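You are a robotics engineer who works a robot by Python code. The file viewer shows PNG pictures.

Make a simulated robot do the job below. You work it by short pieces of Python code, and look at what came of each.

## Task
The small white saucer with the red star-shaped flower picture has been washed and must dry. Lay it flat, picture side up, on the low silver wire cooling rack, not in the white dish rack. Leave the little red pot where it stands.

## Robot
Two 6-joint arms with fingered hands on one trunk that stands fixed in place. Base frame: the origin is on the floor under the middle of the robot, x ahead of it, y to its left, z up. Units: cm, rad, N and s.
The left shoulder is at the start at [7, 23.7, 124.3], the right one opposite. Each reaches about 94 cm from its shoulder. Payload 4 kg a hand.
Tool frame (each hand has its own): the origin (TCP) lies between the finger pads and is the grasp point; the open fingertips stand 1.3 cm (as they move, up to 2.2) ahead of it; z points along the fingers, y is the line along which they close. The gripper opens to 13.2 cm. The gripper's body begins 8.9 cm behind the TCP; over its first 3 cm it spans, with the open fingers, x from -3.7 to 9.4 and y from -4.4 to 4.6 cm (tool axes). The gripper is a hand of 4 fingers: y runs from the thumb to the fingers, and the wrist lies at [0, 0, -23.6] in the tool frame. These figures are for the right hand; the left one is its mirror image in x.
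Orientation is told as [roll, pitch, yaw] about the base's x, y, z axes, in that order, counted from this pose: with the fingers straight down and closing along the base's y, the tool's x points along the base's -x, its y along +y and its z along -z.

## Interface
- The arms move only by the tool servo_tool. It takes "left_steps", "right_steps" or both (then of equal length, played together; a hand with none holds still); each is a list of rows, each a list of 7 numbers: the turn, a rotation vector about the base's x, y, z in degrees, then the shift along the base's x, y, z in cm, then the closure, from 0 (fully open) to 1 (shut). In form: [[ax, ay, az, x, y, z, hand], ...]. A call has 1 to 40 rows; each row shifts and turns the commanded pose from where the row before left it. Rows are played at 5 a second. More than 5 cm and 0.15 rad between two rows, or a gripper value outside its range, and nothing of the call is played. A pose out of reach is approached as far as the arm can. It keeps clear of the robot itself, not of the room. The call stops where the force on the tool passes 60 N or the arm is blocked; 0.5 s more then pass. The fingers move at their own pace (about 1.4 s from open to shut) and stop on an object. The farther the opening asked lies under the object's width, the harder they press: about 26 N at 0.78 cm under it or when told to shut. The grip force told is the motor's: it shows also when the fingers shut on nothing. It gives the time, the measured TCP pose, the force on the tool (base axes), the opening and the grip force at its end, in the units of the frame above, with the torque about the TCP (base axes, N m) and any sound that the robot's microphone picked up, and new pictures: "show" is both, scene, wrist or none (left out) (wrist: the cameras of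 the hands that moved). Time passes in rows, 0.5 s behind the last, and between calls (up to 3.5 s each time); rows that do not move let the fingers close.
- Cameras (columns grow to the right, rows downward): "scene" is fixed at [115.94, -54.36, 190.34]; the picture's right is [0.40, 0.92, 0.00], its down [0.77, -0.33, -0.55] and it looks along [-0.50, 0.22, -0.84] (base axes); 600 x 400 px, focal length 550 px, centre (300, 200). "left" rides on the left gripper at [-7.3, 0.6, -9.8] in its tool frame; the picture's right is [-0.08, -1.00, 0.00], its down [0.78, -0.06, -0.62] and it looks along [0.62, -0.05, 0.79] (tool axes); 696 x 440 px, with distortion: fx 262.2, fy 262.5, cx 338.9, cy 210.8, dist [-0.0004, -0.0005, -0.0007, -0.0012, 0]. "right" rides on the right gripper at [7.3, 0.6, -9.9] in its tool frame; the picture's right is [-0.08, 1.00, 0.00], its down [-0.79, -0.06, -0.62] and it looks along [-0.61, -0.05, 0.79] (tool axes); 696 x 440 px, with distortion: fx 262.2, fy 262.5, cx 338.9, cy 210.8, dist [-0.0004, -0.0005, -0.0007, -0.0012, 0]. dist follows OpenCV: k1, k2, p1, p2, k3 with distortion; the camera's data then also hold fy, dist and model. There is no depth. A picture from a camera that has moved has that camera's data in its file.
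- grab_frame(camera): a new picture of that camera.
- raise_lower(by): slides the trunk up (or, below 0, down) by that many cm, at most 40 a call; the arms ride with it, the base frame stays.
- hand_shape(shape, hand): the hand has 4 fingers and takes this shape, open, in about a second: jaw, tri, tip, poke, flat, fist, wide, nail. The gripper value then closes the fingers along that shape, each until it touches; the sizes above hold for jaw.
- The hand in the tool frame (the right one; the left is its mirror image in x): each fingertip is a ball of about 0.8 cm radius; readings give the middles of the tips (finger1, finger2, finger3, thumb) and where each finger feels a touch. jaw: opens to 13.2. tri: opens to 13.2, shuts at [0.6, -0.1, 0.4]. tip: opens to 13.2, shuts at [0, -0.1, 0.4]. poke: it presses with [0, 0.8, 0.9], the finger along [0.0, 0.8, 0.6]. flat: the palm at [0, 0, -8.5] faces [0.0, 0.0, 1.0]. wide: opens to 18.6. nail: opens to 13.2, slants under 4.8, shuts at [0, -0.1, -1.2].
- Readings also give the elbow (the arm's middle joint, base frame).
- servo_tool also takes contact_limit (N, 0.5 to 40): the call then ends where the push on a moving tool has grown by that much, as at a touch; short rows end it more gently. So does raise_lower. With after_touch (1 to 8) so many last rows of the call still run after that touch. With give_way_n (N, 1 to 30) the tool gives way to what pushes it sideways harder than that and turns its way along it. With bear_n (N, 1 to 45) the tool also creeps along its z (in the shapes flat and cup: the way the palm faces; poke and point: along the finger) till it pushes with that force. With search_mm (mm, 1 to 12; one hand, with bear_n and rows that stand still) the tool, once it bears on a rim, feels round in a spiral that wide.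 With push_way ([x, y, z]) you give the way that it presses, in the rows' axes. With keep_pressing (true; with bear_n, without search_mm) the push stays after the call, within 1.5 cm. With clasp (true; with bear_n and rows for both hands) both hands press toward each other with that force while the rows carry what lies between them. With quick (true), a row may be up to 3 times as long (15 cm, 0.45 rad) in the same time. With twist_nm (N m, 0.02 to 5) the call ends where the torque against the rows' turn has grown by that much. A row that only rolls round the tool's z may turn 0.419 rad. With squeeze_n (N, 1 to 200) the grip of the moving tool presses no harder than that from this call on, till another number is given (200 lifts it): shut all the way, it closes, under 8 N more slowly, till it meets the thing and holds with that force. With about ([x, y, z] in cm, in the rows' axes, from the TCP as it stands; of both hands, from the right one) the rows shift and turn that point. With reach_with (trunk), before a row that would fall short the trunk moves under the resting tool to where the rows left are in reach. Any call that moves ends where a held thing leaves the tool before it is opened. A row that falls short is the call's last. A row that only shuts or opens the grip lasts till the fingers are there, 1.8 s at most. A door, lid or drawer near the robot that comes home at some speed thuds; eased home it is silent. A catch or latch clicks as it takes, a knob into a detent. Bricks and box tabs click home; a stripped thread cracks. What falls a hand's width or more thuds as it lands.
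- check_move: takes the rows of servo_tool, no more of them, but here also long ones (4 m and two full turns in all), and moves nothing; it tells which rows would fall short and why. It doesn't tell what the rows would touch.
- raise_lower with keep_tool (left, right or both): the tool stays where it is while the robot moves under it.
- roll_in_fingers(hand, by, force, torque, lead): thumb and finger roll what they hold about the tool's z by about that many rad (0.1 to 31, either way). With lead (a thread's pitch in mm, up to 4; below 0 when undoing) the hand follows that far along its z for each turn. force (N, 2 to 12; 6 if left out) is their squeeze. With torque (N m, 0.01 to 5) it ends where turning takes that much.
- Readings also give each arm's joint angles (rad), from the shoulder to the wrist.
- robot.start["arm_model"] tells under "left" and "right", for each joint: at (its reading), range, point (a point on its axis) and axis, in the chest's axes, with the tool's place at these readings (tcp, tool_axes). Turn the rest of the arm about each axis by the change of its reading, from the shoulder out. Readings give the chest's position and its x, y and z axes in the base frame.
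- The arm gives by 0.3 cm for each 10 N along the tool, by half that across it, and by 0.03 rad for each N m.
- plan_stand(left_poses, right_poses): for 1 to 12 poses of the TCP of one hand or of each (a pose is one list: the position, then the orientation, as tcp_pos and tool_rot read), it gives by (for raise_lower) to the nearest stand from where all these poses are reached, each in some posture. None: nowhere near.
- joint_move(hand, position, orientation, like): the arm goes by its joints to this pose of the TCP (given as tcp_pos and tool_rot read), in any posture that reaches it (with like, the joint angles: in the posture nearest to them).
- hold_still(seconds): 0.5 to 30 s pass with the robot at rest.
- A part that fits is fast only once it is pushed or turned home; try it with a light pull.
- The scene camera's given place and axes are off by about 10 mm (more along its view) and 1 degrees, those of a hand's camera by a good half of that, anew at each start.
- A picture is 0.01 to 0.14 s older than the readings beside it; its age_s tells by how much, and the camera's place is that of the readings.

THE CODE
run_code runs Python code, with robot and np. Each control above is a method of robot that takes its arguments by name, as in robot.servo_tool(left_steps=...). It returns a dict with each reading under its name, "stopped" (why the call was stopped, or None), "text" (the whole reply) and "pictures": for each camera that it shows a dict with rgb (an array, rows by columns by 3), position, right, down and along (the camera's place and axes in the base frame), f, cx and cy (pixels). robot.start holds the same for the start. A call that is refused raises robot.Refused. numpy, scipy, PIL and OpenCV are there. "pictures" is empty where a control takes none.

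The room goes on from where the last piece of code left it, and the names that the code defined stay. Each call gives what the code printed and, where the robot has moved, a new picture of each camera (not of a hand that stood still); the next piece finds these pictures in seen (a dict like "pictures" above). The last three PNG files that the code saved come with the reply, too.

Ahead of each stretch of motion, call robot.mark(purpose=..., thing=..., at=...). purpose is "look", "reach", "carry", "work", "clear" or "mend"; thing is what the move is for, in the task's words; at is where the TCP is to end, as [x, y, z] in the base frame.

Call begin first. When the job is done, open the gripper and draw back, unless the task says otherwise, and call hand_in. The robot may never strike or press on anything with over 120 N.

Request:
begin()

```text
The code runs in /workdir/runs/start0.
t: 0.0
left_tcp_pos: [69.85, 23.71, 90.49]
left_tool_rot: [-0.001, -0.002, -0.001]
left_force: [0.0, 0.3, -0.1]
left_ft_torque: [-0.01, 0.0, 0.03]
left_width: 13.17
left_grasp_force: 0.1
left_shape: jaw
left_fingertips: [[-2.26, 7.36, 0.47], [-0.03, 7.35, 0.55], [2.22, 7.36, 0.51], [-0.03, -7.64, 0.34]]
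left_joint angles: [0.899, 0.0, 0.0, 1.052, 0.0, -1.951, 1.571]
left_elbow: [36.92, 23.51, 104.36]
right_tcp_pos: [41.56, -52.13, 118.82]
right_tool_rot: [-0.001, 0.0, -0.001]
right_force: [0.6, -0.3, -0.8]
right_ft_torque: [0.0, 0.0, -0.03]
right_width: 13.2
right_grasp_force: 0.2
right_shape: jaw
right_fingertips: [[2.36, 7.36, 0.49], [-0.02, 7.39, 0.45], [-2.36, 7.38, 0.53], [-0.02, -7.41, 0.38]]
right_joint angles: [0.161, 1.984, 0.0, 1.803, -1.133, 1.635, 1.784]
right_elbow: [7.84, -56.61, 138.8]
trunk travel left (down, up): [-72.5, 21.5]
chest position: [0.12, -0.04, 124.19]
chest axes: [[1.0, 0.0003, -0.0003], [-0.0003, 1.0, 0.0001], [0.0003, -0.0001, 1.0]]
at 0 s; pictures: scene, right, left
```

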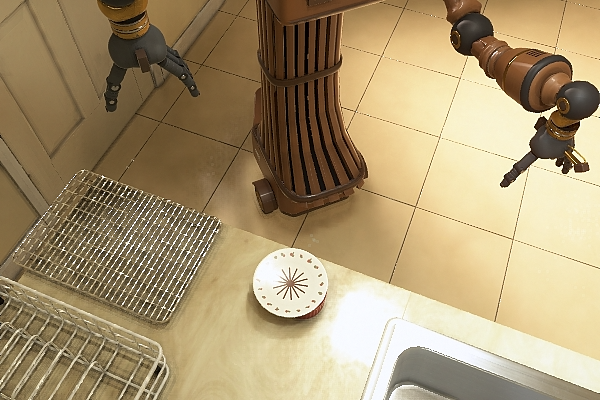

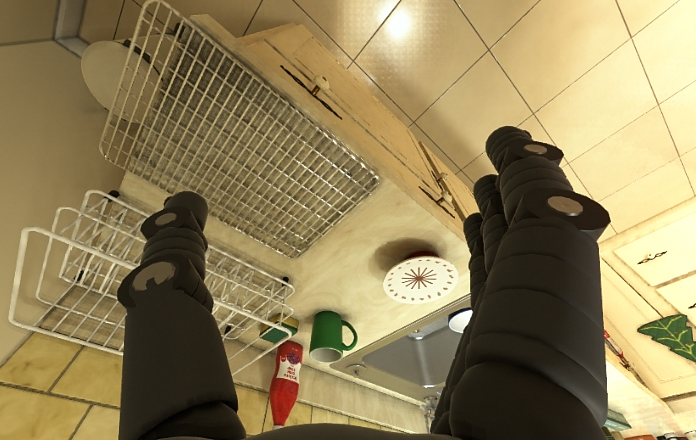

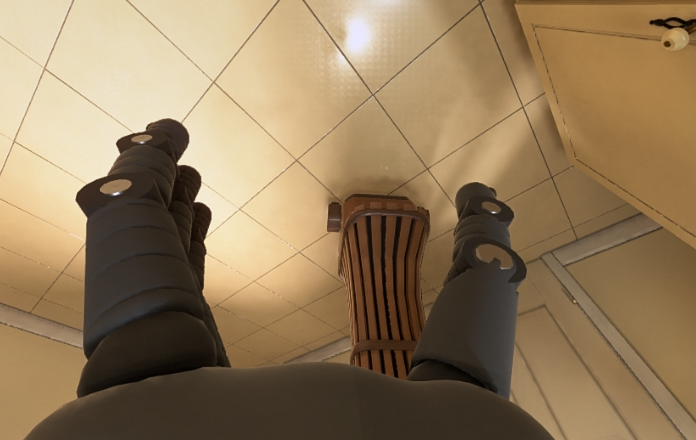

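```python
from PIL import Image
import cv2
S=robot.start
print(S.keys())
for k,p in S['pictures'].items():
    print(k,{a:(b if a!='rgb' else b.shape) for a,b in p.items()})
print(S['arm_model'])
def crop(p,x0,y0,x1,y1,s,name):
    im=Image.fromarray(p['rgb'][y0:y1,x0:x1].astype(np.uint8)).resize(((x1-x0)*s,(y1-y0)*s),Image.BICUBIC); im.save(name)
crop(S['pictures']['scene'],230,230,350,340,8,'a.png')
crop(S['pictures']['right'],360,220,480,320,8,'b.png')
crop(S['pictures']['scene'],0,150,260,400,4,'c.png')
```

```text
dict_keys(['stopped', 'text', 't', 'left_tcp_pos', 'left_tool_rot', 'left_force', 'left_ft_torque', 'left_width', 'left_grasp_force', 'left_shape', 'left_fingertips', 'left_joint angles', 'left_elbow', 'right_tcp_pos', 'right_tool_rot', 'right_force', 'right_ft_torque', 'right_width', 'right_grasp_force', 'right_shape', 'right_fingertips', 'right_joint angles', 'right_elbow', 'trunk travel left (down, up)', 'chest position', 'chest axes', 'pictures', 'arm_model'])
scene {'position': array([115.94, -54.36, 190.34]), 'right': array([0.3991, 0.9169, 0.    ]), 'down': array([ 0.7679, -0.3343, -0.5464]), 'along': array([-0.501 ,  0.2181, -0.8375]), 'f': 549.5, 'cx': 300.0, 'cy': 200.0, 'age_s': 0.085, 'rgb': (400, 600, 3)}
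right {'position': array([ 34.28, -51.47, 128.68]), 'right': array([ 7.490e-02,  9.972e-01, -1.000e-04]), 'down': array([ 0.7853, -0.0589,  0.6163]), 'along': array([ 0.6146, -0.0463, -0.7875]), 'f': 262.2, 'cx': 338.9, 'cy': 210.8, 'fy': 262.5, 'dist': array([-0.0004, -0.0005, -0.0007, -0.0012,  0.    ]), 'model': 'radial', 'age_s': 0.093, 'rgb': (440, 696, 3)}
left {'position': array([ 77.25,  24.34, 100.22]), 'right': array([ 0.0768, -0.9971,  0.0014]), 'down': array([-0.7854, -0.0596,  0.6161]), 'along': array([-0.6142, -0.0484, -0.7876]), 'f': 262.2, 'cx': 338.9, 'cy': 210.8, 'fy': 262.5, 'dist': array([-0.0004, -0.0005, -0.0007, -0.0012,  0.    ]), 'model': 'radial', 'age_s': 0.102, 'rgb': (440, 696, 3)}
{'left': {'at': [0.89867, 0.0, 0.0, 1.05278, 0.0, -1.95145, 1.5708], 'range': [[-1.15192, 2.96706], [-0.40143, 2.56563], [0.0, 0.0], [0.03491, 2.51327], [-2.86234, 2.86234], [-2.00713, 2.00713], [-3.00197, 3.00197]], 'point': [[6.96, 16.39, 0.03], [6.96, 23.68, 0.03], [15.38, 23.68, -6.67], [36.96, 23.68, -19.83], [48.27, 23.68, -18.67], [69.83, 23.68, -10.04], [69.83, 23.68, -15.54]], 'axis': [[0.0, -1.0, 0.0001], [0.6224, 0.0001, 0.7827], [0.0, 0.0, 0.0], [0.0, -1.0, 0.0001], [-0.9283, 0.0, -0.3718], [0.0, -1.0, 0.0], [-0.0003, 0.0, 1.0]], 'slides': [False, False, False, False, False, False, False], 'tcp': [69.84, 23.68, -33.67], 'tool_axes': [[-1.0, 0.0, -0.0003], [0.0, 1.0, 0.0], [0.0003, 0.0, -1.0]]}, 'right': {'at': [0.16074, 1.98444, 0.0, 1.80345, -1.13342, 1.63502, 1.78338], 'range': [[-1.15192, 2.96706], [-0.40143, 2.56563], [0.0, 0.0], [0.03491, 2.51327], [-2.86234, 2.86234], [-2.00713, 2.00713], [-3.00197, 3.00197]], 'point': [[6.96, -16.37, 0.03], [6.96, -23.66, 0.03], [6.27, -33.51, 4.3], [7.74, -56.48, 14.75], [18.91, -56.96, 16.78], [41.57, -52.06, 18.28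], [41.57, -52.06, 12.78]], 'axis': [[0.0, -1.0, 0.0001], [-0.9871, 0.0, -0.1604], [0.0, 0.0, 0.0], [-0.1469, 0.402, 0.9038], [0.9753, 0.2111, 0.0646], [-0.2115, 0.9774, -0.0004], [0.0006, -0.0003, -1.0]], 'slides': [False, False, False, False, False, False, False], 'tcp': [41.58, -52.06, -5.35], 'tool_axes': [[-1.0, -0.0004, -0.0006], [-0.0004, 1.0, -0.0003], [0.0006, -0.0003, -1.0]]}}
at 0 s; pictures: a.png, b.png, c.png
```

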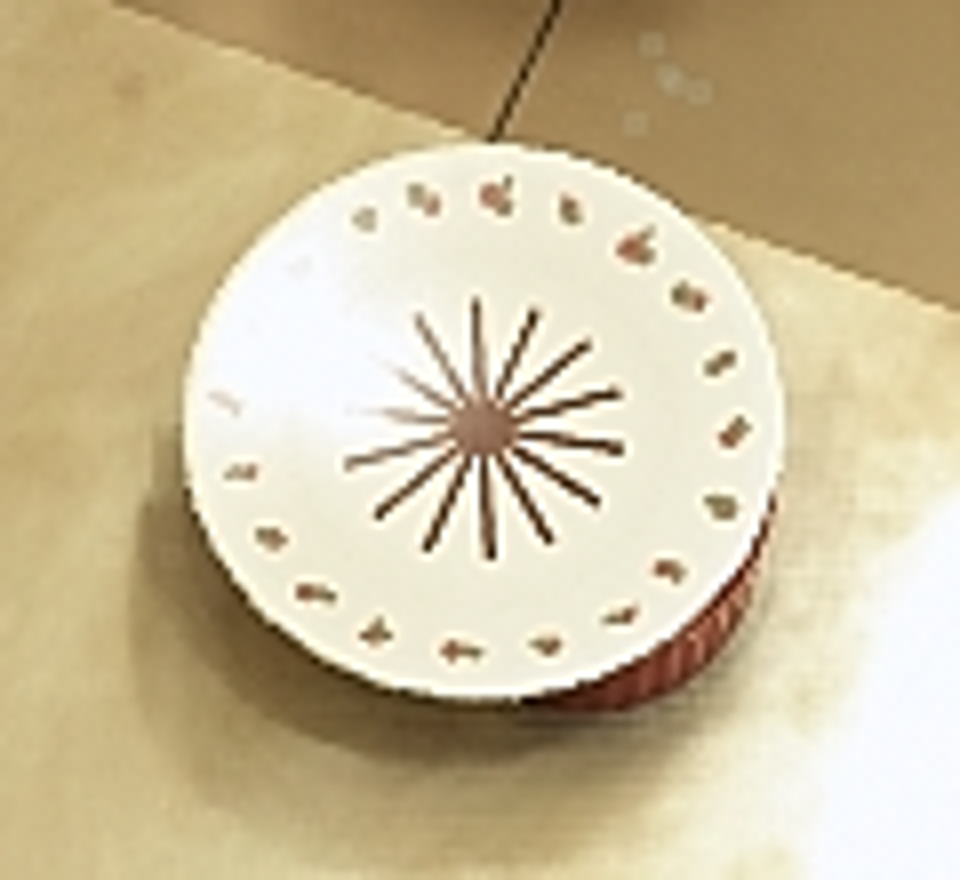

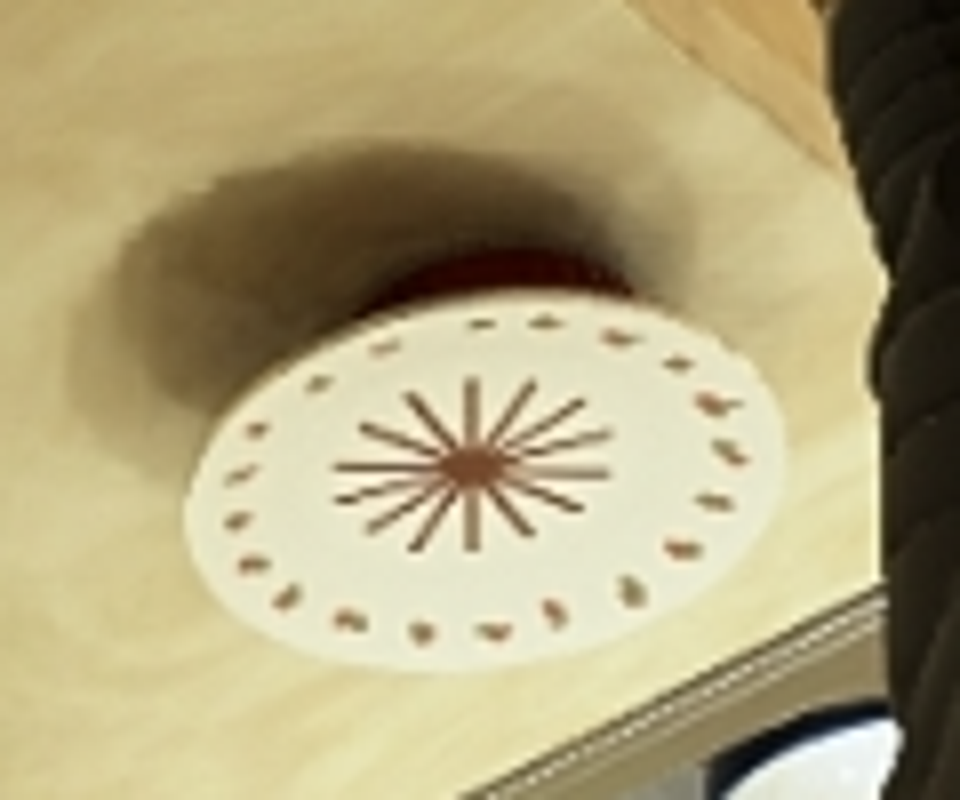

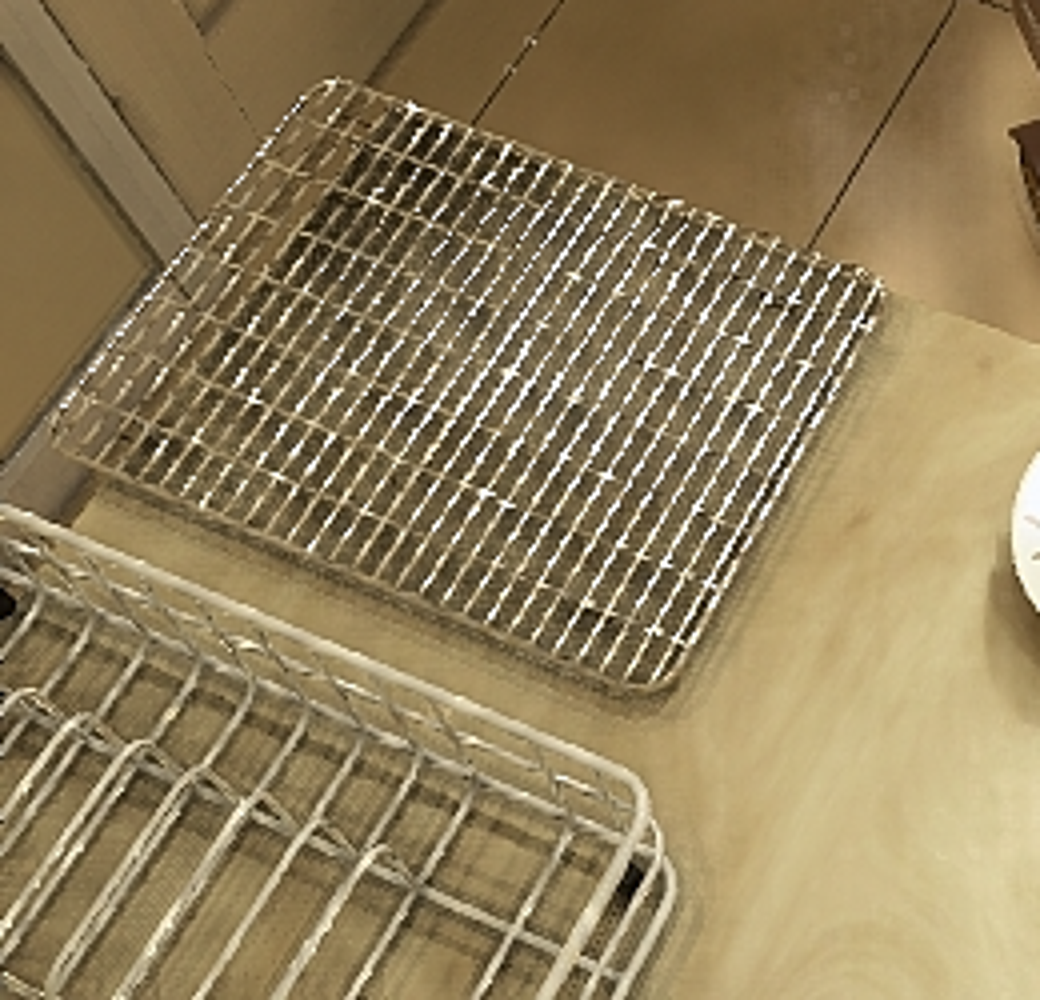

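```python
def ray(p,u,v):
    x=(u-p['cx'])/p['f']; y=(v-p['cy'])/p.get('fy',p['f'])
    if 'dist' in p:
        K=np.array([[p['f'],0,p['cx']],[0,p['fy'],p['cy']],[0,0,1]])
        x,y=cv2.undistortPoints(np.array([[[u,v]]],float),K,np.array(p['dist']))[0,0]
    d=np.array(p['along'])+x*np.array(p['right'])+y*np.array(p['down'])
    return np.array(p['position'],float),d/np.linalg.norm(d)
def tri(*rs):
    A=np.zeros((3,3));b=np.zeros(3)
    for o,d in rs:
        M=np.eye(3)-np.outer(d,d);A+=M;b+=M@o
    X=np.linalg.solve(A,b)
    return X,[np.linalg.norm(np.cross(X-o,d)) for o,d in rs]
def onz(p,u,v,z):
    o,d=ray(p,u,v);return o+d*(z-o[2])/d[2]
def proj(p,X):
    d=np.array(X,float)-p['position'];z=d@p['along']
    return np.array([p['cx']+p['f']*(d@p['right'])/z,p['cy']+p.get('fy',p['f'])*(d@p['down'])/z])
np.set_printoptions(precision=2,suppress=True)
sc=S['pictures']['scene'];rc=S['pictures']['right']
print(tri(ray(sc,230+484/8-.5,230+427/8-.5),ray(rc,360+473/8-.5,220+466/8-.5)))
crop(rc,80,0,400,280,4,'a.png')
crop(rc,0,170,400,440,3,'b.png')
crop(sc,0,0,600,400,2,'c.png')
```

```text
(array([ 76.22, -39.2 ,  97.16]), [np.float64(0.1358836520504616), np.float64(0.13588365205045974)])
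at 0 s; pictures: a.png, b.png, c.png
```

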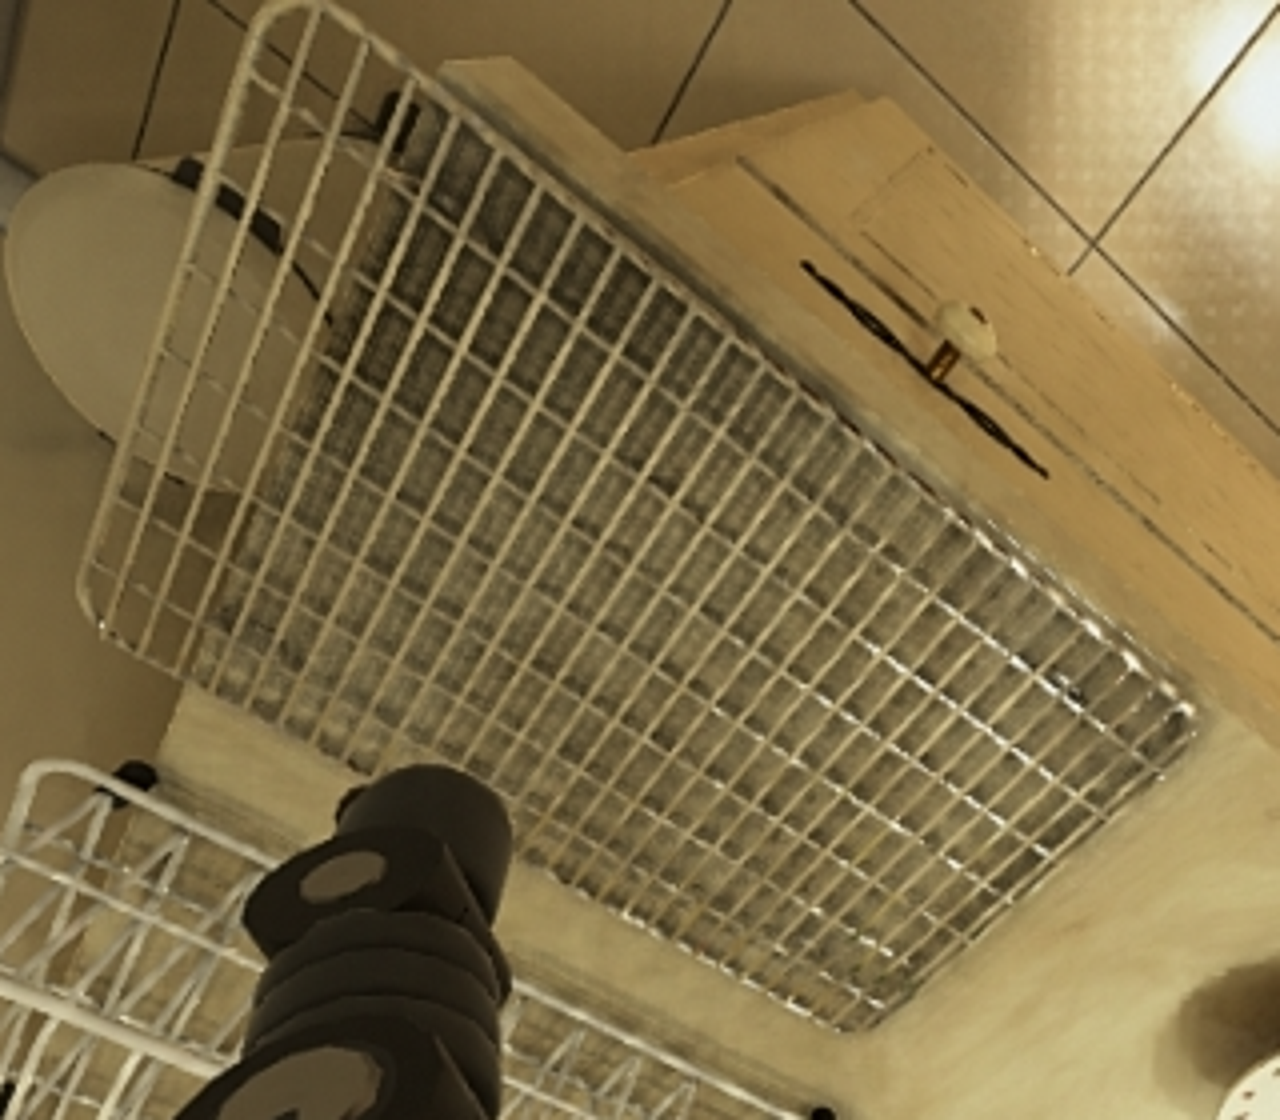

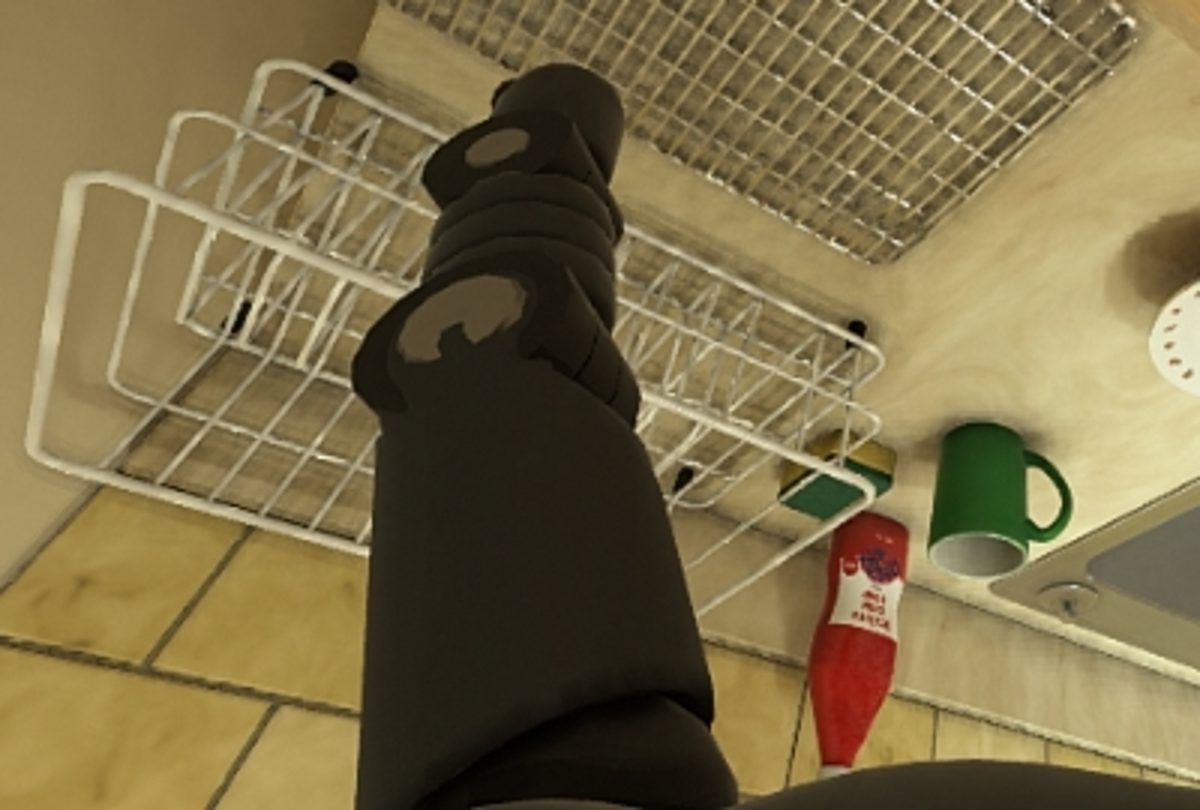

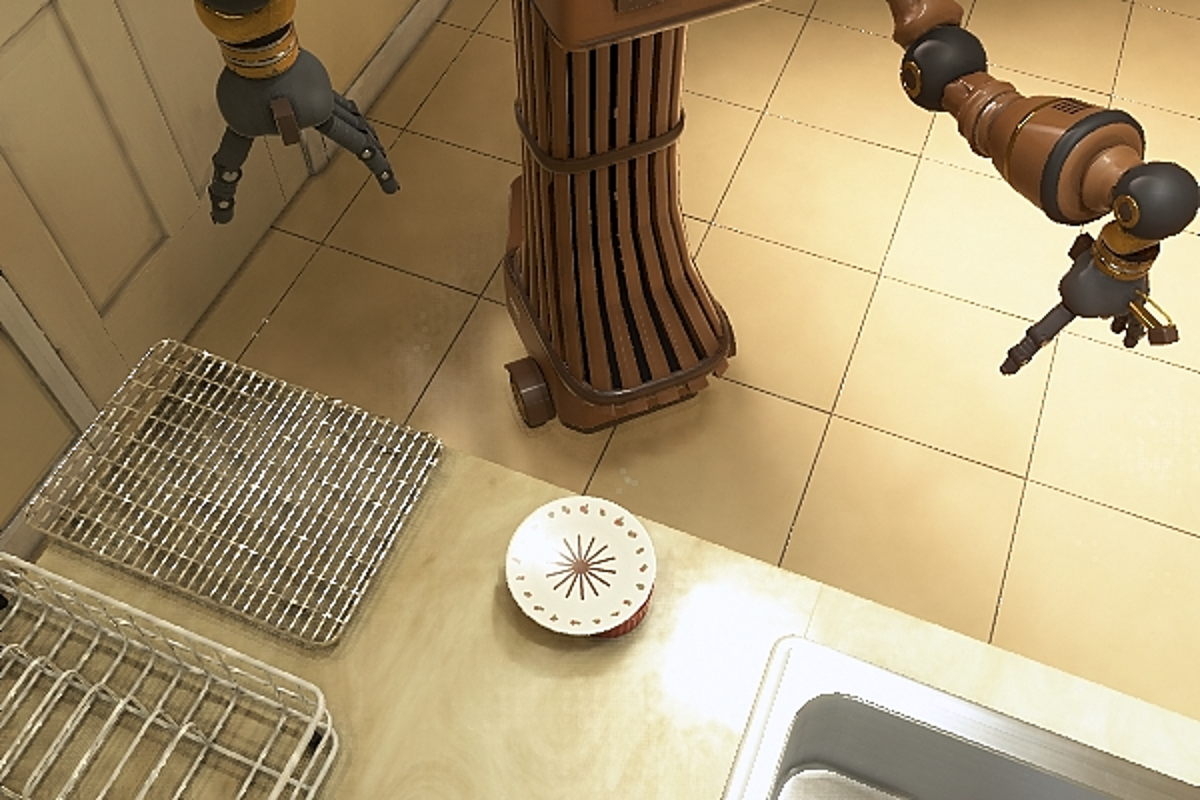

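```python
def scp(u,v): return (u/4-.5,150+v/4-.5)
def rcp(u,v): return (80+u/4-.5,v/4-.5)
pairs=[((330,78),(290,0)),((885,280),(1198,715)),((660,690),(858,1032)),((50,445),(88,618))]
for a,b in pairs:
    print(tri(ray(sc,*scp(*a)),ray(rc,*rcp(*b))))
# saucer rim
from scipy.optimize import least_squares
ps=[(484,142),(600,163),(700,222),(765,315),(786,420),(765,520),(700,610),(600,678),(490,701),(380,683),(280,622),(210,530),(183,420),(205,310),(275,218),(370,162)]
pr=[(183,520),(205,440),(270,370),(360,320),(460,295),(560,288),(660,305),(740,350),(785,420),(780,490),(735,560),(650,620),(550,660),(430,675),(320,660),(230,610)]
ps=[(230+u/8-.5,230+v/8-.5) for u,v in ps]; pr=[(360+u/8-.5,220+v/8-.5) for u,v in pr]
for z in [96,97,98,99]:
    for p,pp in((sc,ps),(rc,pr)):
        P=np.array([onz(p,u,v,z) for u,v in pp])
        r=least_squares(lambda q:np.hypot(P[:,0]-q[0],P[:,1]-q[1])-q[2],[76,-39,7])
        print(z,r.x,np.std(r.fun))
# counter edge
for z in (90,91,92):
    print(z,[onz(sc,u,v,z) for u,v in[(222,224),(400,287),(599,356)]], [onz(rc,*rcp(u,v),z) for u,v in [(440,65),(1280,760)]])
```

```text
(array([ 32.62, -69.66,  95.01]), [np.float64(0.36272745992447747), np.float64(0.3627274599244792)])
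(array([ 55.88, -46.41,  93.4 ]), [np.float64(0.41938015246246935), np.float64(0.41938015246248206)])
(array([ 72.61, -62.94,  93.64]), [np.float64(0.2862882532051584), np.float64(0.28628825320517565)])
(array([ 48.62, -86.67,  93.83]), [np.float64(0.13773103281861743), np.float64(0.13773103281861454)])
96 [ 75.28 -38.69   7.07] 0.04927757754043892
96 [ 79.06 -38.58   7.63] 0.12871675548398018
97 [ 75.71 -38.85   7.  ] 0.04875523730787126
97 [ 77.68 -38.98   7.4 ] 0.1247780542757773
98 [ 76.14 -39.02   6.92] 0.0482328970753043
98 [ 76.31 -39.37   7.16] 0.1208393530675771
99 [ 76.57 -39.19   6.85] 0.04771055684273602
99 [ 74.94 -39.77   6.93] 0.11690065185937985
90 [array([ 54.89, -45.82,  90.  ]), array([ 82.62, -18.3 ,  90.  ]), array([109.29,   8.53,  90.  ])] [array([ 33.97, -69.15,  90.  ]), array([ 60.52, -42.74,  90.  ])]
91 [array([ 55.49, -45.9 ,  91.  ]), array([ 82.96, -18.66,  91.  ]), array([109.35,   7.9 ,  91.  ])] [array([ 33.98, -68.7 ,  91.  ]), array([ 59.84, -42.96,  91.  ])]
92 [array([ 56.1 , -45.99,  92.  ]), array([ 83.29, -19.02,  92.  ]), array([109.42,   7.27,  92.  ])] [array([ 33.99, -68.24,  92.  ]), array([ 59.16, -43.19,  92.  ])]
at 0 s; pictures: none, as the robot has not moved
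```

```python
crop(sc,90,0,210,120,8,'a.png')
crop(sc,490,90,600,200,8,'b.png')
crop(rc,100,100,640,440,2,'c.png')
tc=dict(position=np.array([7.3,.6,-9.9]),right=np.array([-.075,.997,0]),down=np.array([-.785,-.059,-.616]),along=np.array([-.6146,-.046,.7875]),f=262.2,fy=262.5,cx=338.9,cy=210.8)
def onx(p,u,v,x):
    o,d=ray(p,u,v);return o+d*(x-o[0])/d[0]
print('tips proj',[proj(tc,t) for t in S['right_fingertips']])
for x in (0.8,1.2):
    print('thumb',[onx(tc,u,v,x) for u,v in [(153,277),(166,218)]])
    print('f1',[onx(tc,u,v,x+2.3) for u,v in [(564,205),(536,149)]])
# pot bottom
for z in (91.5,92.5):
    print([onz(sc,230+u/8-.5,230+v/8-.5,z) for u,v in [(530,705),(600,713),(670,695),(730,640),(765,570),(778,500)]])
    print([onz(rc,360+u/8-.5,220+v/8-.5,z) for u,v in [(365,305),(420,268),(500,248),(580,255),(632,290)]])
```

```text
tips proj [array([509.82, 140.5 ]), array([494.44, 188.88]), array([480.7 , 225.18]), array([188.47, 208.5 ])]
thumb [array([ 0.8 , -5.97, -4.49]), array([ 0.8 , -7.21, -1.36])]
f1 [array([ 3.1 ,  5.75, -4.81]), array([ 3.1 ,  6.8 , -1.84])]
thumb [array([ 1.2 , -5.57, -4.82]), array([ 1.2 , -6.73, -1.89])]
f1 [array([ 3.5 ,  5.26, -5.3 ]), array([ 3.5 ,  6.21, -2.61])]
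[array([ 80.76, -39.92,  91.5 ]), array([ 81.6 , -38.49,  91.5 ]), array([ 81.85, -36.79,  91.5 ]), array([ 81.17, -34.92,  91.5 ]), array([ 79.89, -33.41,  91.5 ]), array([ 78.38, -32.36,  91.5 ])]
[array([ 76.75, -40.75,  91.5 ]), array([ 75.44, -39.44,  91.5 ]), array([ 74.84, -37.47,  91.5 ]), array([ 75.26, -35.39,  91.5 ]), array([ 76.7 , -33.85,  91.5 ])]
[array([ 81.12, -40.07,  92.5 ]), array([ 81.95, -38.65,  92.5 ]), array([ 82.2 , -36.97,  92.5 ]), array([ 81.52, -35.12,  92.5 ]), array([ 80.26, -33.62,  92.5 ]), array([ 78.76, -32.58,  92.5 ])]
[array([ 75.61, -41.04,  92.5 ]), array([ 74.33, -39.77,  92.5 ]), array([ 73.75, -37.85,  92.5 ]), array([ 74.16, -35.83,  92.5 ]), array([ 75.56, -34.33,  92.5 ])]
at 0 s; pictures: a.png, b.png, c.png
```

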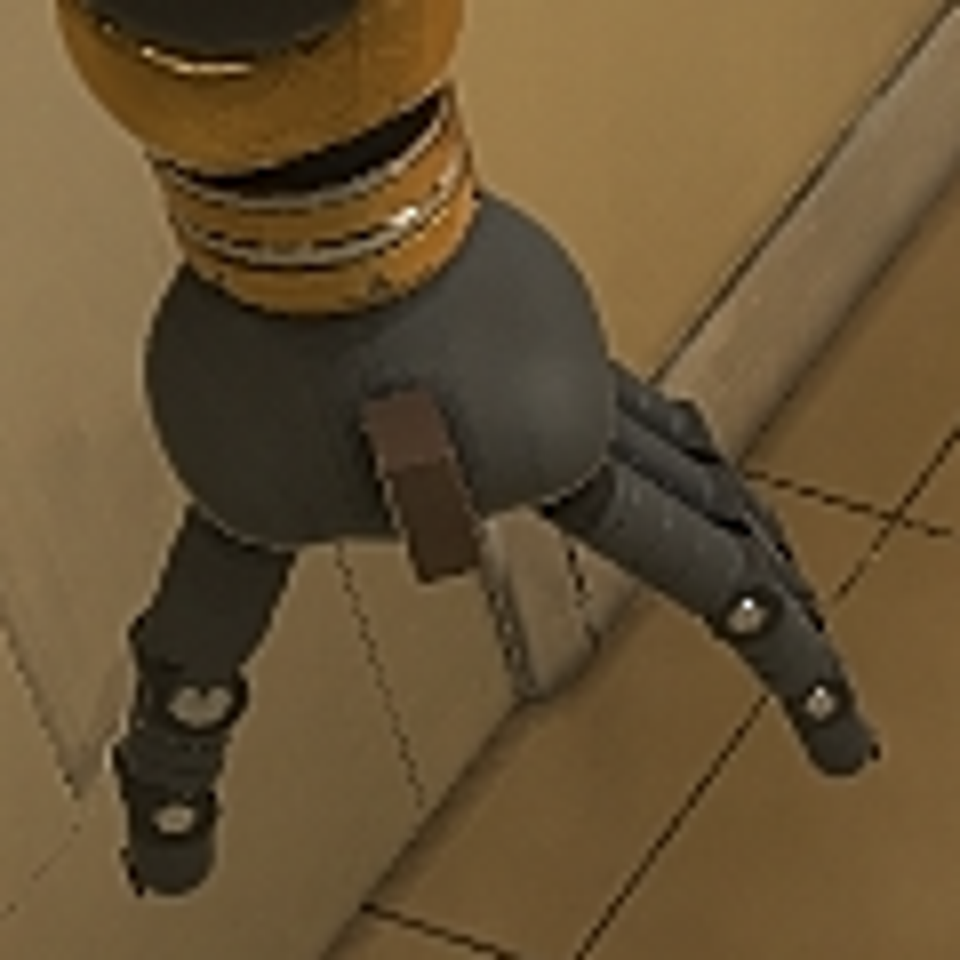

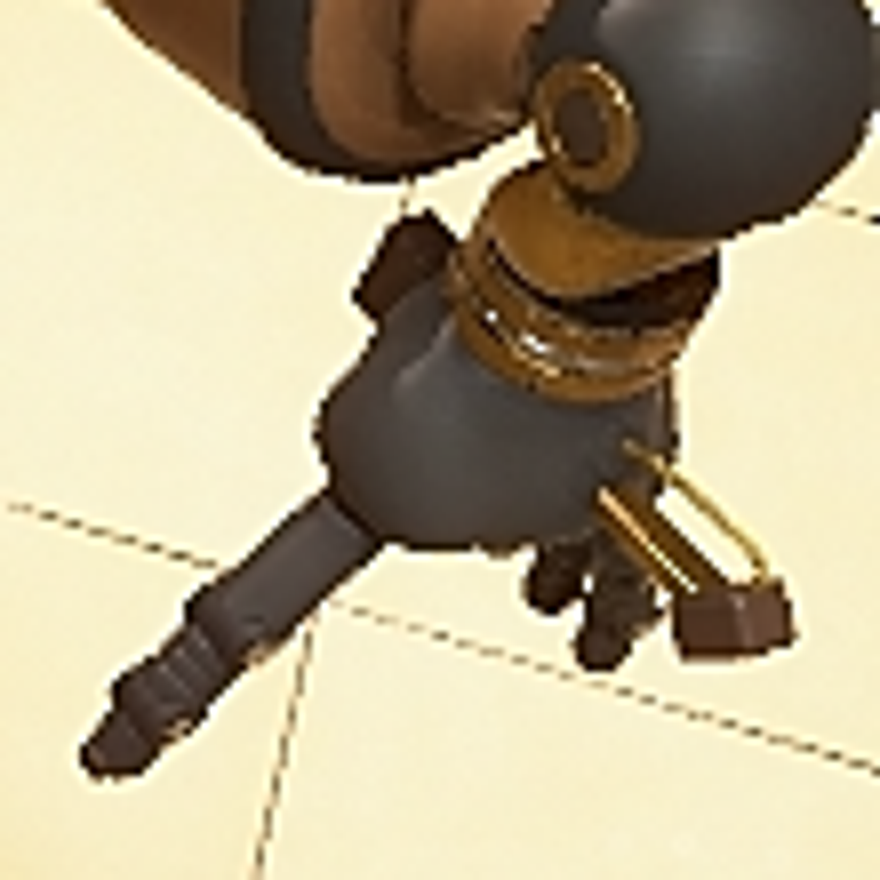

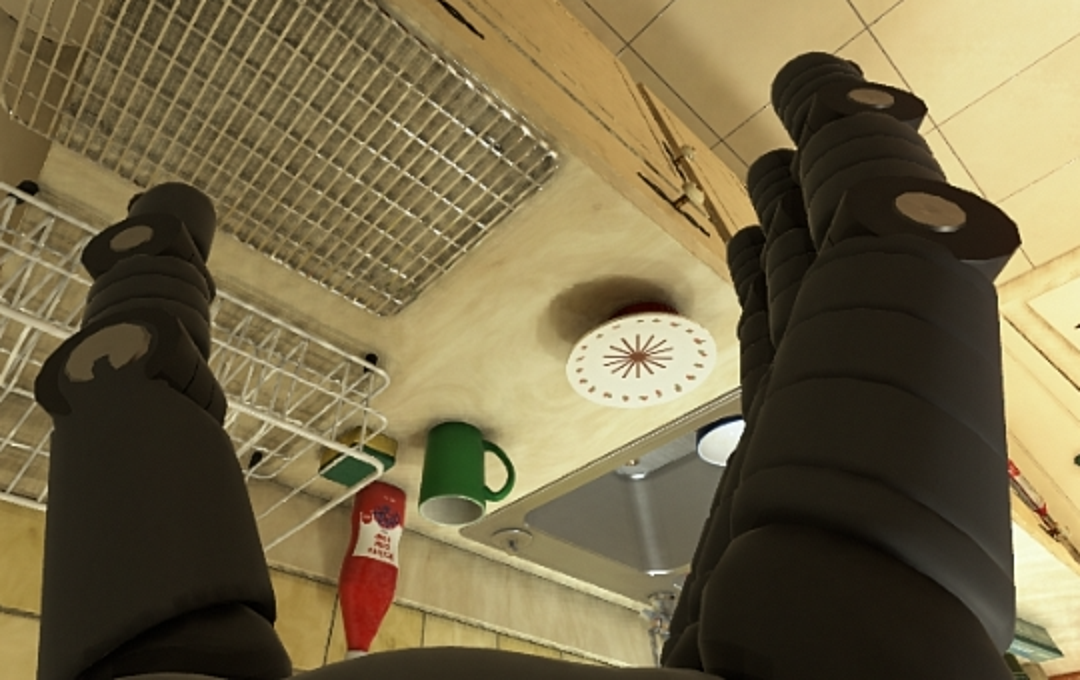

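```python
from scipy.spatial.transform import Rotation as Rot
R0=np.diag([-1.,1,-1])
def Rtool(rpy): return Rot.from_euler('xyz',rpy).as_matrix()@R0
def Ryt(yaw,tilt): return Rot.from_euler('z',yaw,degrees=True).as_matrix()@Rot.from_euler('y',-tilt,degrees=True).as_matrix()@R0
def rpy(R): return Rot.from_matrix(R@R0.T).as_euler('xyz')
p0=np.array(S['right_tcp_pos']);Rs=Rtool(S['right_tool_rot'])
def row(pa,Ra,pb,Rb,h): return list(np.degrees(Rot.from_matrix(Rb@Ra.T).as_rotvec()))+list(np.array(pb)-pa)+[h]
for yaw,tilt in [(0,0),(0,3),(15,3),(15,5),(15,8),(30,5),(30,8),(45,8)]:
    R=Ryt(yaw,tilt)
    r=robot.check_move(right_steps=[row(p0,Rs,[76.2,-39.2,104],R,0),[0,0,0,0,0,-6,0]])
    w=np.array([76.2,-39.2,98.2])-23.6*R[:,2]
    print(yaw,tilt,R[:,2],np.linalg.norm(w-[7.08,-23.7,124.2]),r['text'])
```

```text
0 0 [ 0.  0. -1.] 70.87724881793875 right hand would fall short: row 1, 2 (row 1: joint 2 at its end (1 is at the shoulder); short by 22.7 cm and 0.0 rad; no clear posture reaches the last pose from here; it does with the tool turned by [0.0, -0.262, 0.0] rad about the base axes; with reach_with the robot looks for a place from which the rows are in reach)
right fingertips at the last pose, as now bent (base frame): [[73.9, -31.7, 97.5], [76.2, -31.7, 97.5], [78.5, -31.7, 97.5], [76.3, -46.6, 97.6]]
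0 3 [ 0.05  0.   -1.  ] 69.67440033327168 right hand would fall short: row 1, 2 (row 1: joint 2 at its end (1 is at the shoulder); short by 22.2 cm and 0.035 rad; another posture of the arm reaches the last pose; with reach_with the robot looks for a place from which the rows are in reach)
right fingertips at the last pose, as now bent (base frame): [[74.0, -31.7, 97.4], [76.3, -31.7, 97.5], [78.6, -31.7, 97.7], [76.3, -46.6, 97.6]]
15 3 [ 0.05  0.01 -1.  ] 69.7871760934962 right hand would fall short: row 1, 2 (row 1: joint 2 at its end (1 is at the shoulder); short by 22.1 cm and 0.157 rad; another posture of the arm reaches the last pose; with reach_with the robot looks for a place from which the rows are in reach)
right fingertips at the last pose, as now bent (base frame): [[72.1, -32.6, 97.4], [74.4, -32.0, 97.5], [76.6, -31.4, 97.7], [78.2, -46.4, 97.6]]
15 5 [ 0.08  0.02 -1.  ] 69.06593692685821 right hand would fall short: row 1, 2 (row 1: joint 2 at its end (1 is at the shoulder); short by 21.7 cm and 0.157 rad; another posture of the arm reaches the last pose; with reach_with the robot looks for a place from which the rows are in reach)
right fingertips at the last pose, as now bent (base frame): [[72.2, -32.6, 97.3], [74.4, -32.0, 97.5], [76.6, -31.4, 97.7], [78.2, -46.4, 97.6]]
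15 8 [ 0.13  0.04 -0.99] 67.99488352450858 right hand would fall short: row 1, 2 (row 1: joint 2 at its end (1 is at the shoulder); short by 21.0 cm and 0.157 rad; another posture of the arm reaches the last pose; with reach_with the robot looks for a place from which the rows are in reach)
right fingertips at the last pose, as now bent (base frame): [[72.2, -32.6, 97.2], [74.4, -32.0, 97.5], [76.6, -31.4, 97.9], [78.3, -46.4, 97.6]]
30 5 [ 0.08  0.04 -1.  ] 69.38218814734023 right hand would fall short: row 1, 2 (row 1: joint 2 at its end (1 is at the shoulder); short by 21.5 cm and 0.279 rad; another posture of the arm reaches the last pose; with reach_with the robot looks for a place from which the rows are in reach)
right fingertips at the last pose, as now bent (base frame): [[70.6, -33.9, 97.3], [72.6, -32.7, 97.5], [74.6, -31.6, 97.7], [80.0, -45.6, 97.6]]
30 8 [ 0.12  0.07 -0.99] 68.50708364281856 right hand would fall short: row 1, 2 (row 1: joint 2 at its end (1 is at the shoulder); short by 20.8 cm and 0.297 rad; another posture of the arm reaches the last pose; with reach_with the robot looks for a place from which the rows are in reach)
right fingertips at the last pose, as now bent (base frame): [[70.6, -33.8, 97.2], [72.6, -32.7, 97.5], [74.6, -31.6, 97.9], [80.1, -45.6, 97.6]]
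45 8 [ 0.1   0.1  -0.99] 69.1842791656278 right hand would fall short: row 1, 2 (row 1: joint 2 at its end (1 is at the shoulder); short by 20.8 cm and 0.419 rad; another posture of the arm reaches the last pose; with reach_with the robot looks for a place from which the rows are in reach)
right fingertips at the last pose, as now bent (base frame): [[69.5, -35.5, 97.2], [71.1, -33.9, 97.5], [72.7, -32.3, 97.9], [81.6, -44.4, 97.6]]
at 0 s; pictures: scene
```

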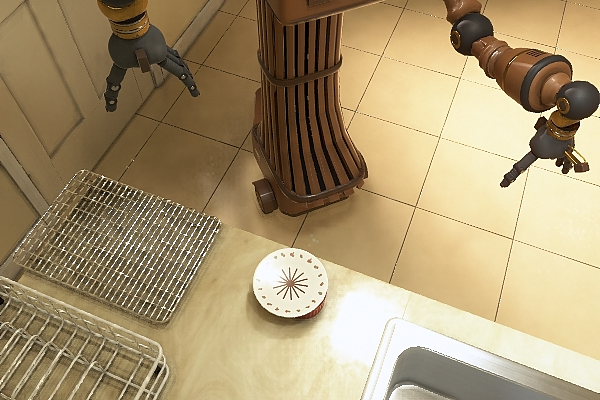

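```python
AM=S['arm_model']['right'];q_at=np.array(AM['at']);rng=np.array(AM['range']);chest=np.array(S['chest position'])
def fk(q,dz=0):
    T=np.eye(4);pts=[]
    for i in range(7):
        a=np.array(AM['axis'][i]);p=np.array(AM['point'][i])
        pts.append(T[:3,:3]@p+T[:3,3]+chest+[0,0,dz])
        if np.linalg.norm(a)<.5: continue
        R=Rot.from_rotvec(a/np.linalg.norm(a)*(q[i]-q_at[i])).as_matrix()
        M=np.eye(4);M[:3,:3]=R;M[:3,3]=p-R@p;T=T@M
    return T[:3,:3]@np.array(AM['tcp'])+T[:3,3]+chest+[0,0,dz],T[:3,:3]@np.array(AM['tool_axes']).T,pts
idx=[0,1,3,4,5,6]
def ik(p,R,q0,dz=0):
    def f(x):
        q=np.zeros(7);q[idx]=x;pp,RR,_=fk(q,dz)
        return np.r_[pp-p,30*Rot.from_matrix(RR@R.T).as_rotvec()]
    r=least_squares(f,np.clip(np.array(q0)[idx],rng[idx,0]+1e-4,rng[idx,1]-1e-4),bounds=(rng[idx,0],rng[idx,1]))
    q=np.zeros(7);q[idx]=r.x;return q,np.linalg.norm(r.fun)
def allik(p,R,dz=0,n=30):
    out=[];g=np.random.default_rng(0)
    for _ in range(n):
        q,e=ik(p,R,g.uniform(rng[:,0],rng[:,1]),dz)
        if e<.05 and not any(np.abs(q-o).max()<.05 for o in out): out.append(q)
    return out
for dz in (0,):
  for nm,p,R in [('start',p0,Rs),('pre',[72,-41,108],Ryt(15,5)),('grasp',[76.2,-39.2,98.2],Ryt(15,5)),('lift',[75.2,-40.2,103],Ryt(15,5)),('mid',[65,-52,102],Ryt(15,5)),('place',[54.5,-64.3,95.5],Ryt(15,5))]:
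    for q in allik(np.array(p),R,dz): print(dz,nm,q,'elbow',fk(q,dz)[2][3])
```

```text
0 start [ 0.17  1.97  0.    1.81 -1.14  1.65  1.79] elbow [  7.78 -56.66 138.62]
0 start [ 0.17  1.97  0.    1.81  2.   -1.65 -1.35] elbow [  7.78 -56.67 138.61]
0 grasp [ 1.26  0.24  0.    0.55  0.12 -1.74 -2.04] elbow [ 41.14 -32.33 116.47]
0 lift [ 1.28  0.27  0.    0.65  0.12 -1.86 -2.04] elbow [ 41.09 -33.11 117.22]
0 place [-0.86  2.22  0.    1.19 -0.61  0.91  0.9 ] elbow [ 25.43 -52.34 135.96]
0 place [ 0.63  0.93  0.    1.19  0.82 -1.87 -2.14] elbow [ 22.3  -52.34 108.65]
0 place [ 0.63  0.93  0.    1.19 -2.32  1.87  1.  ] elbow [ 22.31 -52.34 108.65]
0 place [-0.86  2.22  0.    1.19  2.53 -0.91 -2.24] elbow [ 25.42 -52.34 135.96]
at 0 s; pictures: none, as the robot has not moved
```

```python
for dz in (0,4,7,10):
  for yaw,tilt in [(15,5),(15,8),(25,6),(25,9),(35,8),(45,10)]:
    R=Ryt(yaw,tilt);s=''
    for nm,p in [('pre',[75,-39.5,105]),('grasp',[76.2,-39.2,98.2]),('lift',[75.5,-39.8,101.5]),('mid',[66,-52,101]),('over',[56,-63,99]),('place',[55,-64,95.5])]:
        q,e=ik(np.array(p),R,[1.2,.3,0,.6,.2,-1.7,-2],dz)
        s+=f' {nm}: e{e:.1f} J4 {q[3]:.2f} J5 {q[4]:.2f} J6 {q[5]:.2f}|'
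    print(dz,yaw,tilt,s)
```

```text
0 15 5  pre: e0.0 J4 0.68 J5 0.12 J6 -1.90| grasp: e0.0 J4 0.55 J5 0.12 J6 -1.74| lift: e0.0 J4 0.63 J5 0.12 J6 -1.83| mid: e0.1 J4 1.04 J5 0.38 J6 -2.01| over: e0.0 J4 1.18 J5 0.74 J6 -1.96| place: e0.0 J4 1.18 J5 0.79 J6 -1.88|
0 15 8  pre: e0.0 J4 0.79 J5 0.17 J6 -1.91| grasp: e0.0 J4 0.69 J5 0.17 J6 -1.76| lift: e0.0 J4 0.75 J5 0.17 J6 -1.84| mid: e0.0 J4 1.10 J5 0.45 J6 -1.99| over: e0.0 J4 1.22 J5 0.83 J6 -1.91| place: e0.0 J4 1.22 J5 0.88 J6 -1.82|
0 25 6  pre: e0.0 J4 0.70 J5 0.15 J6 -1.91| grasp: e0.0 J4 0.57 J5 0.15 J6 -1.74| lift: e0.0 J4 0.65 J5 0.15 J6 -1.83| mid: e0.0 J4 1.04 J5 0.41 J6 -2.01| over: e0.0 J4 1.18 J5 0.78 J6 -1.95| place: e0.0 J4 1.17 J5 0.83 J6 -1.87|
0 25 9  pre: e0.0 J4 0.79 J5 0.21 J6 -1.91| grasp: e0.0 J4 0.69 J5 0.20 J6 -1.76| lift: e0.0 J4 0.75 J5 0.21 J6 -1.84| mid: e0.0 J4 1.09 J5 0.49 J6 -1.98| over: e0.0 J4 1.20 J5 0.87 J6 -1.90| place: e0.0 J4 1.20 J5 0.92 J6 -1.81|
0 35 8  pre: e0.0 J4 0.72 J5 0.20 J6 -1.91| grasp: e0.0 J4 0.60 J5 0.20 J6 -1.74| lift: e0.0 J4 0.67 J5 0.20 J6 -1.83| mid: e0.0 J4 1.04 J5 0.47 J6 -1.99| over: e0.0 J4 1.16 J5 0.83 J6 -1.93| place: e0.0 J4 1.15 J5 0.88 J6 -1.85|
0 45 10  pre: e0.0 J4 0.71 J5 0.25 J6 -1.90| grasp: e0.0 J4 0.59 J5 0.25 J6 -1.74| lift: e0.0 J4 0.66 J5 0.26 J6 -1.82| mid: e0.0 J4 1.02 J5 0.52 J6 -1.99| over: e0.0 J4 1.13 J5 0.87 J6 -1.93| place: e0.0 J4 1.12 J5 0.92 J6 -1.85|
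4 15 5  pre: e0.0 J4 0.70 J5 0.13 J6 -1.85| grasp: e0.0 J4 0.51 J5 0.12 J6 -1.66| lift: e0.0 J4 0.62 J5 0.13 J6 -1.76| mid: e0.0 J4 1.04 J5 0.40 J6 -1.94| over: e0.0 J4 1.17 J5 0.76 J6 -1.88| place: e0.0 J4 1.15 J5 0.79 J6 -1.80|
4 15 8  pre: e0.0 J4 0.81 J5 0.18 J6 -1.86| grasp: e0.0 J4 0.66 J5 0.17 J6 -1.68| lift: e0.0 J4 0.74 J5 0.18 J6 -1.77| mid: e0.0 J4 1.10 J5 0.46 J6 -1.92| over: e0.0 J4 1.21 J5 0.84 J6 -1.82| place: e0.0 J4 1.19 J5 0.88 J6 -1.74|
4 25 6  pre: e0.0 J4 0.71 J5 0.16 J6 -1.85| grasp: e0.0 J4 0.53 J5 0.15 J6 -1.66| lift: e0.0 J4 0.64 J5 0.16 J6 -1.76| mid: e0.0 J4 1.03 J5 0.43 J6 -1.94| over: e0.0 J4 1.16 J5 0.79 J6 -1.87| place: e0.0 J4 1.14 J5 0.82 J6 -1.79|
4 25 9  pre: e0.0 J4 0.80 J5 0.22 J6 -1.86| grasp: e0.0 J4 0.66 J5 0.21 J6 -1.68| lift: e0.0 J4 0.74 J5 0.22 J6 -1.77| mid: e0.0 J4 1.08 J5 0.50 J6 -1.91| over: e0.0 J4 1.19 J5 0.87 J6 -1.82| place: e0.0 J4 1.17 J5 0.91 J6 -1.73|
4 35 8  pre: e0.0 J4 0.73 J5 0.22 J6 -1.85| grasp: e0.0 J4 0.56 J5 0.20 J6 -1.67| lift: e0.0 J4 0.66 J5 0.22 J6 -1.77| mid: e0.0 J4 1.04 J5 0.49 J6 -1.92| over: e0.0 J4 1.15 J5 0.84 J6 -1.85| place: e0.0 J4 1.13 J5 0.87 J6 -1.77|
4 45 10  pre: e0.0 J4 0.73 J5 0.27 J6 -1.85| grasp: e0.0 J4 0.55 J5 0.25 J6 -1.66| lift: e0.0 J4 0.65 J5 0.27 J6 -1.76| mid: e0.0 J4 1.01 J5 0.54 J6 -1.92| over: e0.0 J4 1.11 J5 0.88 J6 -1.85| place: e0.0 J4 1.09 J5 0.91 J6 -1.77|
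7 15 5  pre: e0.0 J4 0.69 J5 0.14 J6 -1.81| grasp: e0.0 J4 0.44 J5 0.12 J6 -1.58| lift: e0.0 J4 0.59 J5 0.14 J6 -1.71| mid: e0.0 J4 1.02 J5 0.40 J6 -1.89| over: e0.0 J4 1.15 J5 0.75 J6 -1.82| place: e0.0 J4 1.12 J5 0.78 J6 -1.74|
7 15 8  pre: e0.0 J4 0.80 J5 0.19 J6 -1.81| grasp: e0.0 J4 0.61 J5 0.17 J6 -1.62| lift: e0.0 J4 0.72 J5 0.19 J6 -1.72| mid: e0.0 J4 1.08 J5 0.47 J6 -1.86| over: e0.0 J4 1.19 J5 0.84 J6 -1.76| place: e0.0 J4 1.16 J5 0.86 J6 -1.68|
7 25 6  pre: e0.0 J4 0.70 J5 0.17 J6 -1.81| grasp: e0.0 J4 0.47 J5 0.15 J6 -1.59| lift: e0.0 J4 0.61 J5 0.17 J6 -1.71| mid: e0.0 J4 1.02 J5 0.44 J6 -1.88| over: e0.0 J4 1.14 J5 0.78 J6 -1.81| place: e0.0 J4 1.11 J5 0.81 J6 -1.73|
7 25 9  pre: e0.0 J4 0.80 J5 0.23 J6 -1.81| grasp: e0.0 J4 0.61 J5 0.21 J6 -1.62| lift: e0.0 J4 0.72 J5 0.23 J6 -1.72| mid: e0.0 J4 1.07 J5 0.51 J6 -1.85| over: e0.0 J4 1.17 J5 0.87 J6 -1.76| place: e0.0 J4 1.14 J5 0.89 J6 -1.68|
7 35 8  pre: e0.0 J4 0.73 J5 0.22 J6 -1.80| grasp: e0.0 J4 0.51 J5 0.21 J6 -1.60| lift: e0.0 J4 0.64 J5 0.22 J6 -1.71| mid: e0.0 J4 1.02 J5 0.49 J6 -1.87| over: e0.0 J4 1.13 J5 0.84 J6 -1.79| place: e0.0 J4 1.09 J5 0.86 J6 -1.71|
7 45 10  pre: e0.0 J4 0.72 J5 0.28 J6 -1.80| grasp: e0.0 J4 0.49 J5 0.26 J6 -1.59| lift: e0.0 J4 0.63 J5 0.27 J6 -1.70| mid: e0.0 J4 1.00 J5 0.54 J6 -1.86| over: e0.0 J4 1.09 J5 0.88 J6 -1.79| place: e0.0 J4 1.06 J5 0.90 J6 -1.71|
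10 15 5  pre: e0.0 J4 0.67 J5 0.15 J6 -1.75| grasp: e0.0 J4 0.30 J5 0.12 J6 -1.47| lift: e0.0 J4 0.55 J5 0.14 J6 -1.64| mid: e0.0 J4 0.99 J5 0.40 J6 -1.82| over: e0.0 J4 1.12 J5 0.74 J6 -1.76| place: e0.0 J4 1.08 J5 0.76 J6 -1.68|
10 15 8  pre: e0.0 J4 0.78 J5 0.19 J6 -1.76| grasp: e0.0 J4 0.54 J5 0.17 J6 -1.54| lift: e0.0 J4 0.68 J5 0.19 J6 -1.66| mid: e0.0 J4 1.05 J5 0.47 J6 -1.80| over: e0.0 J4 1.16 J5 0.82 J6 -1.71| place: e0.0 J4 1.12 J5 0.84 J6 -1.63|
10 25 6  pre: e0.0 J4 0.68 J5 0.18 J6 -1.75| grasp: e0.0 J4 0.35 J5 0.15 J6 -1.49| lift: e0.0 J4 0.56 J5 0.17 J6 -1.64| mid: e0.0 J4 0.99 J5 0.44 J6 -1.82| over: e0.0 J4 1.11 J5 0.78 J6 -1.75| place: e0.0 J4 1.07 J5 0.79 J6 -1.67|
10 25 9  pre: e0.0 J4 0.78 J5 0.23 J6 -1.75| grasp: e0.0 J4 0.54 J5 0.21 J6 -1.54| lift: e0.0 J4 0.68 J5 0.23 J6 -1.65| mid: e0.0 J4 1.04 J5 0.51 J6 -1.79| over: e0.0 J4 1.14 J5 0.86 J6 -1.70| place: e0.0 J4 1.09 J5 0.87 J6 -1.62|
10 35 8  pre: e0.0 J4 0.71 J5 0.23 J6 -1.75| grasp: e0.0 J4 0.41 J5 0.20 J6 -1.50| lift: e0.0 J4 0.59 J5 0.22 J6 -1.64| mid: e0.0 J4 0.99 J5 0.49 J6 -1.81| over: e0.0 J4 1.09 J5 0.83 J6 -1.73| place: e0.0 J4 1.05 J5 0.84 J6 -1.66|
10 45 10  pre: e0.0 J4 0.70 J5 0.28 J6 -1.74| grasp: e0.0 J4 0.39 J5 0.25 J6 -1.49| lift: e0.0 J4 0.58 J5 0.27 J6 -1.64| mid: e0.0 J4 0.97 J5 0.54 J6 -1.80| over: e0.0 J4 1.06 J5 0.87 J6 -1.73| place: e0.0 J4 1.01 J5 0.88 J6 -1.66|
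at 0 s; pictures: none, as the robot has not moved
```

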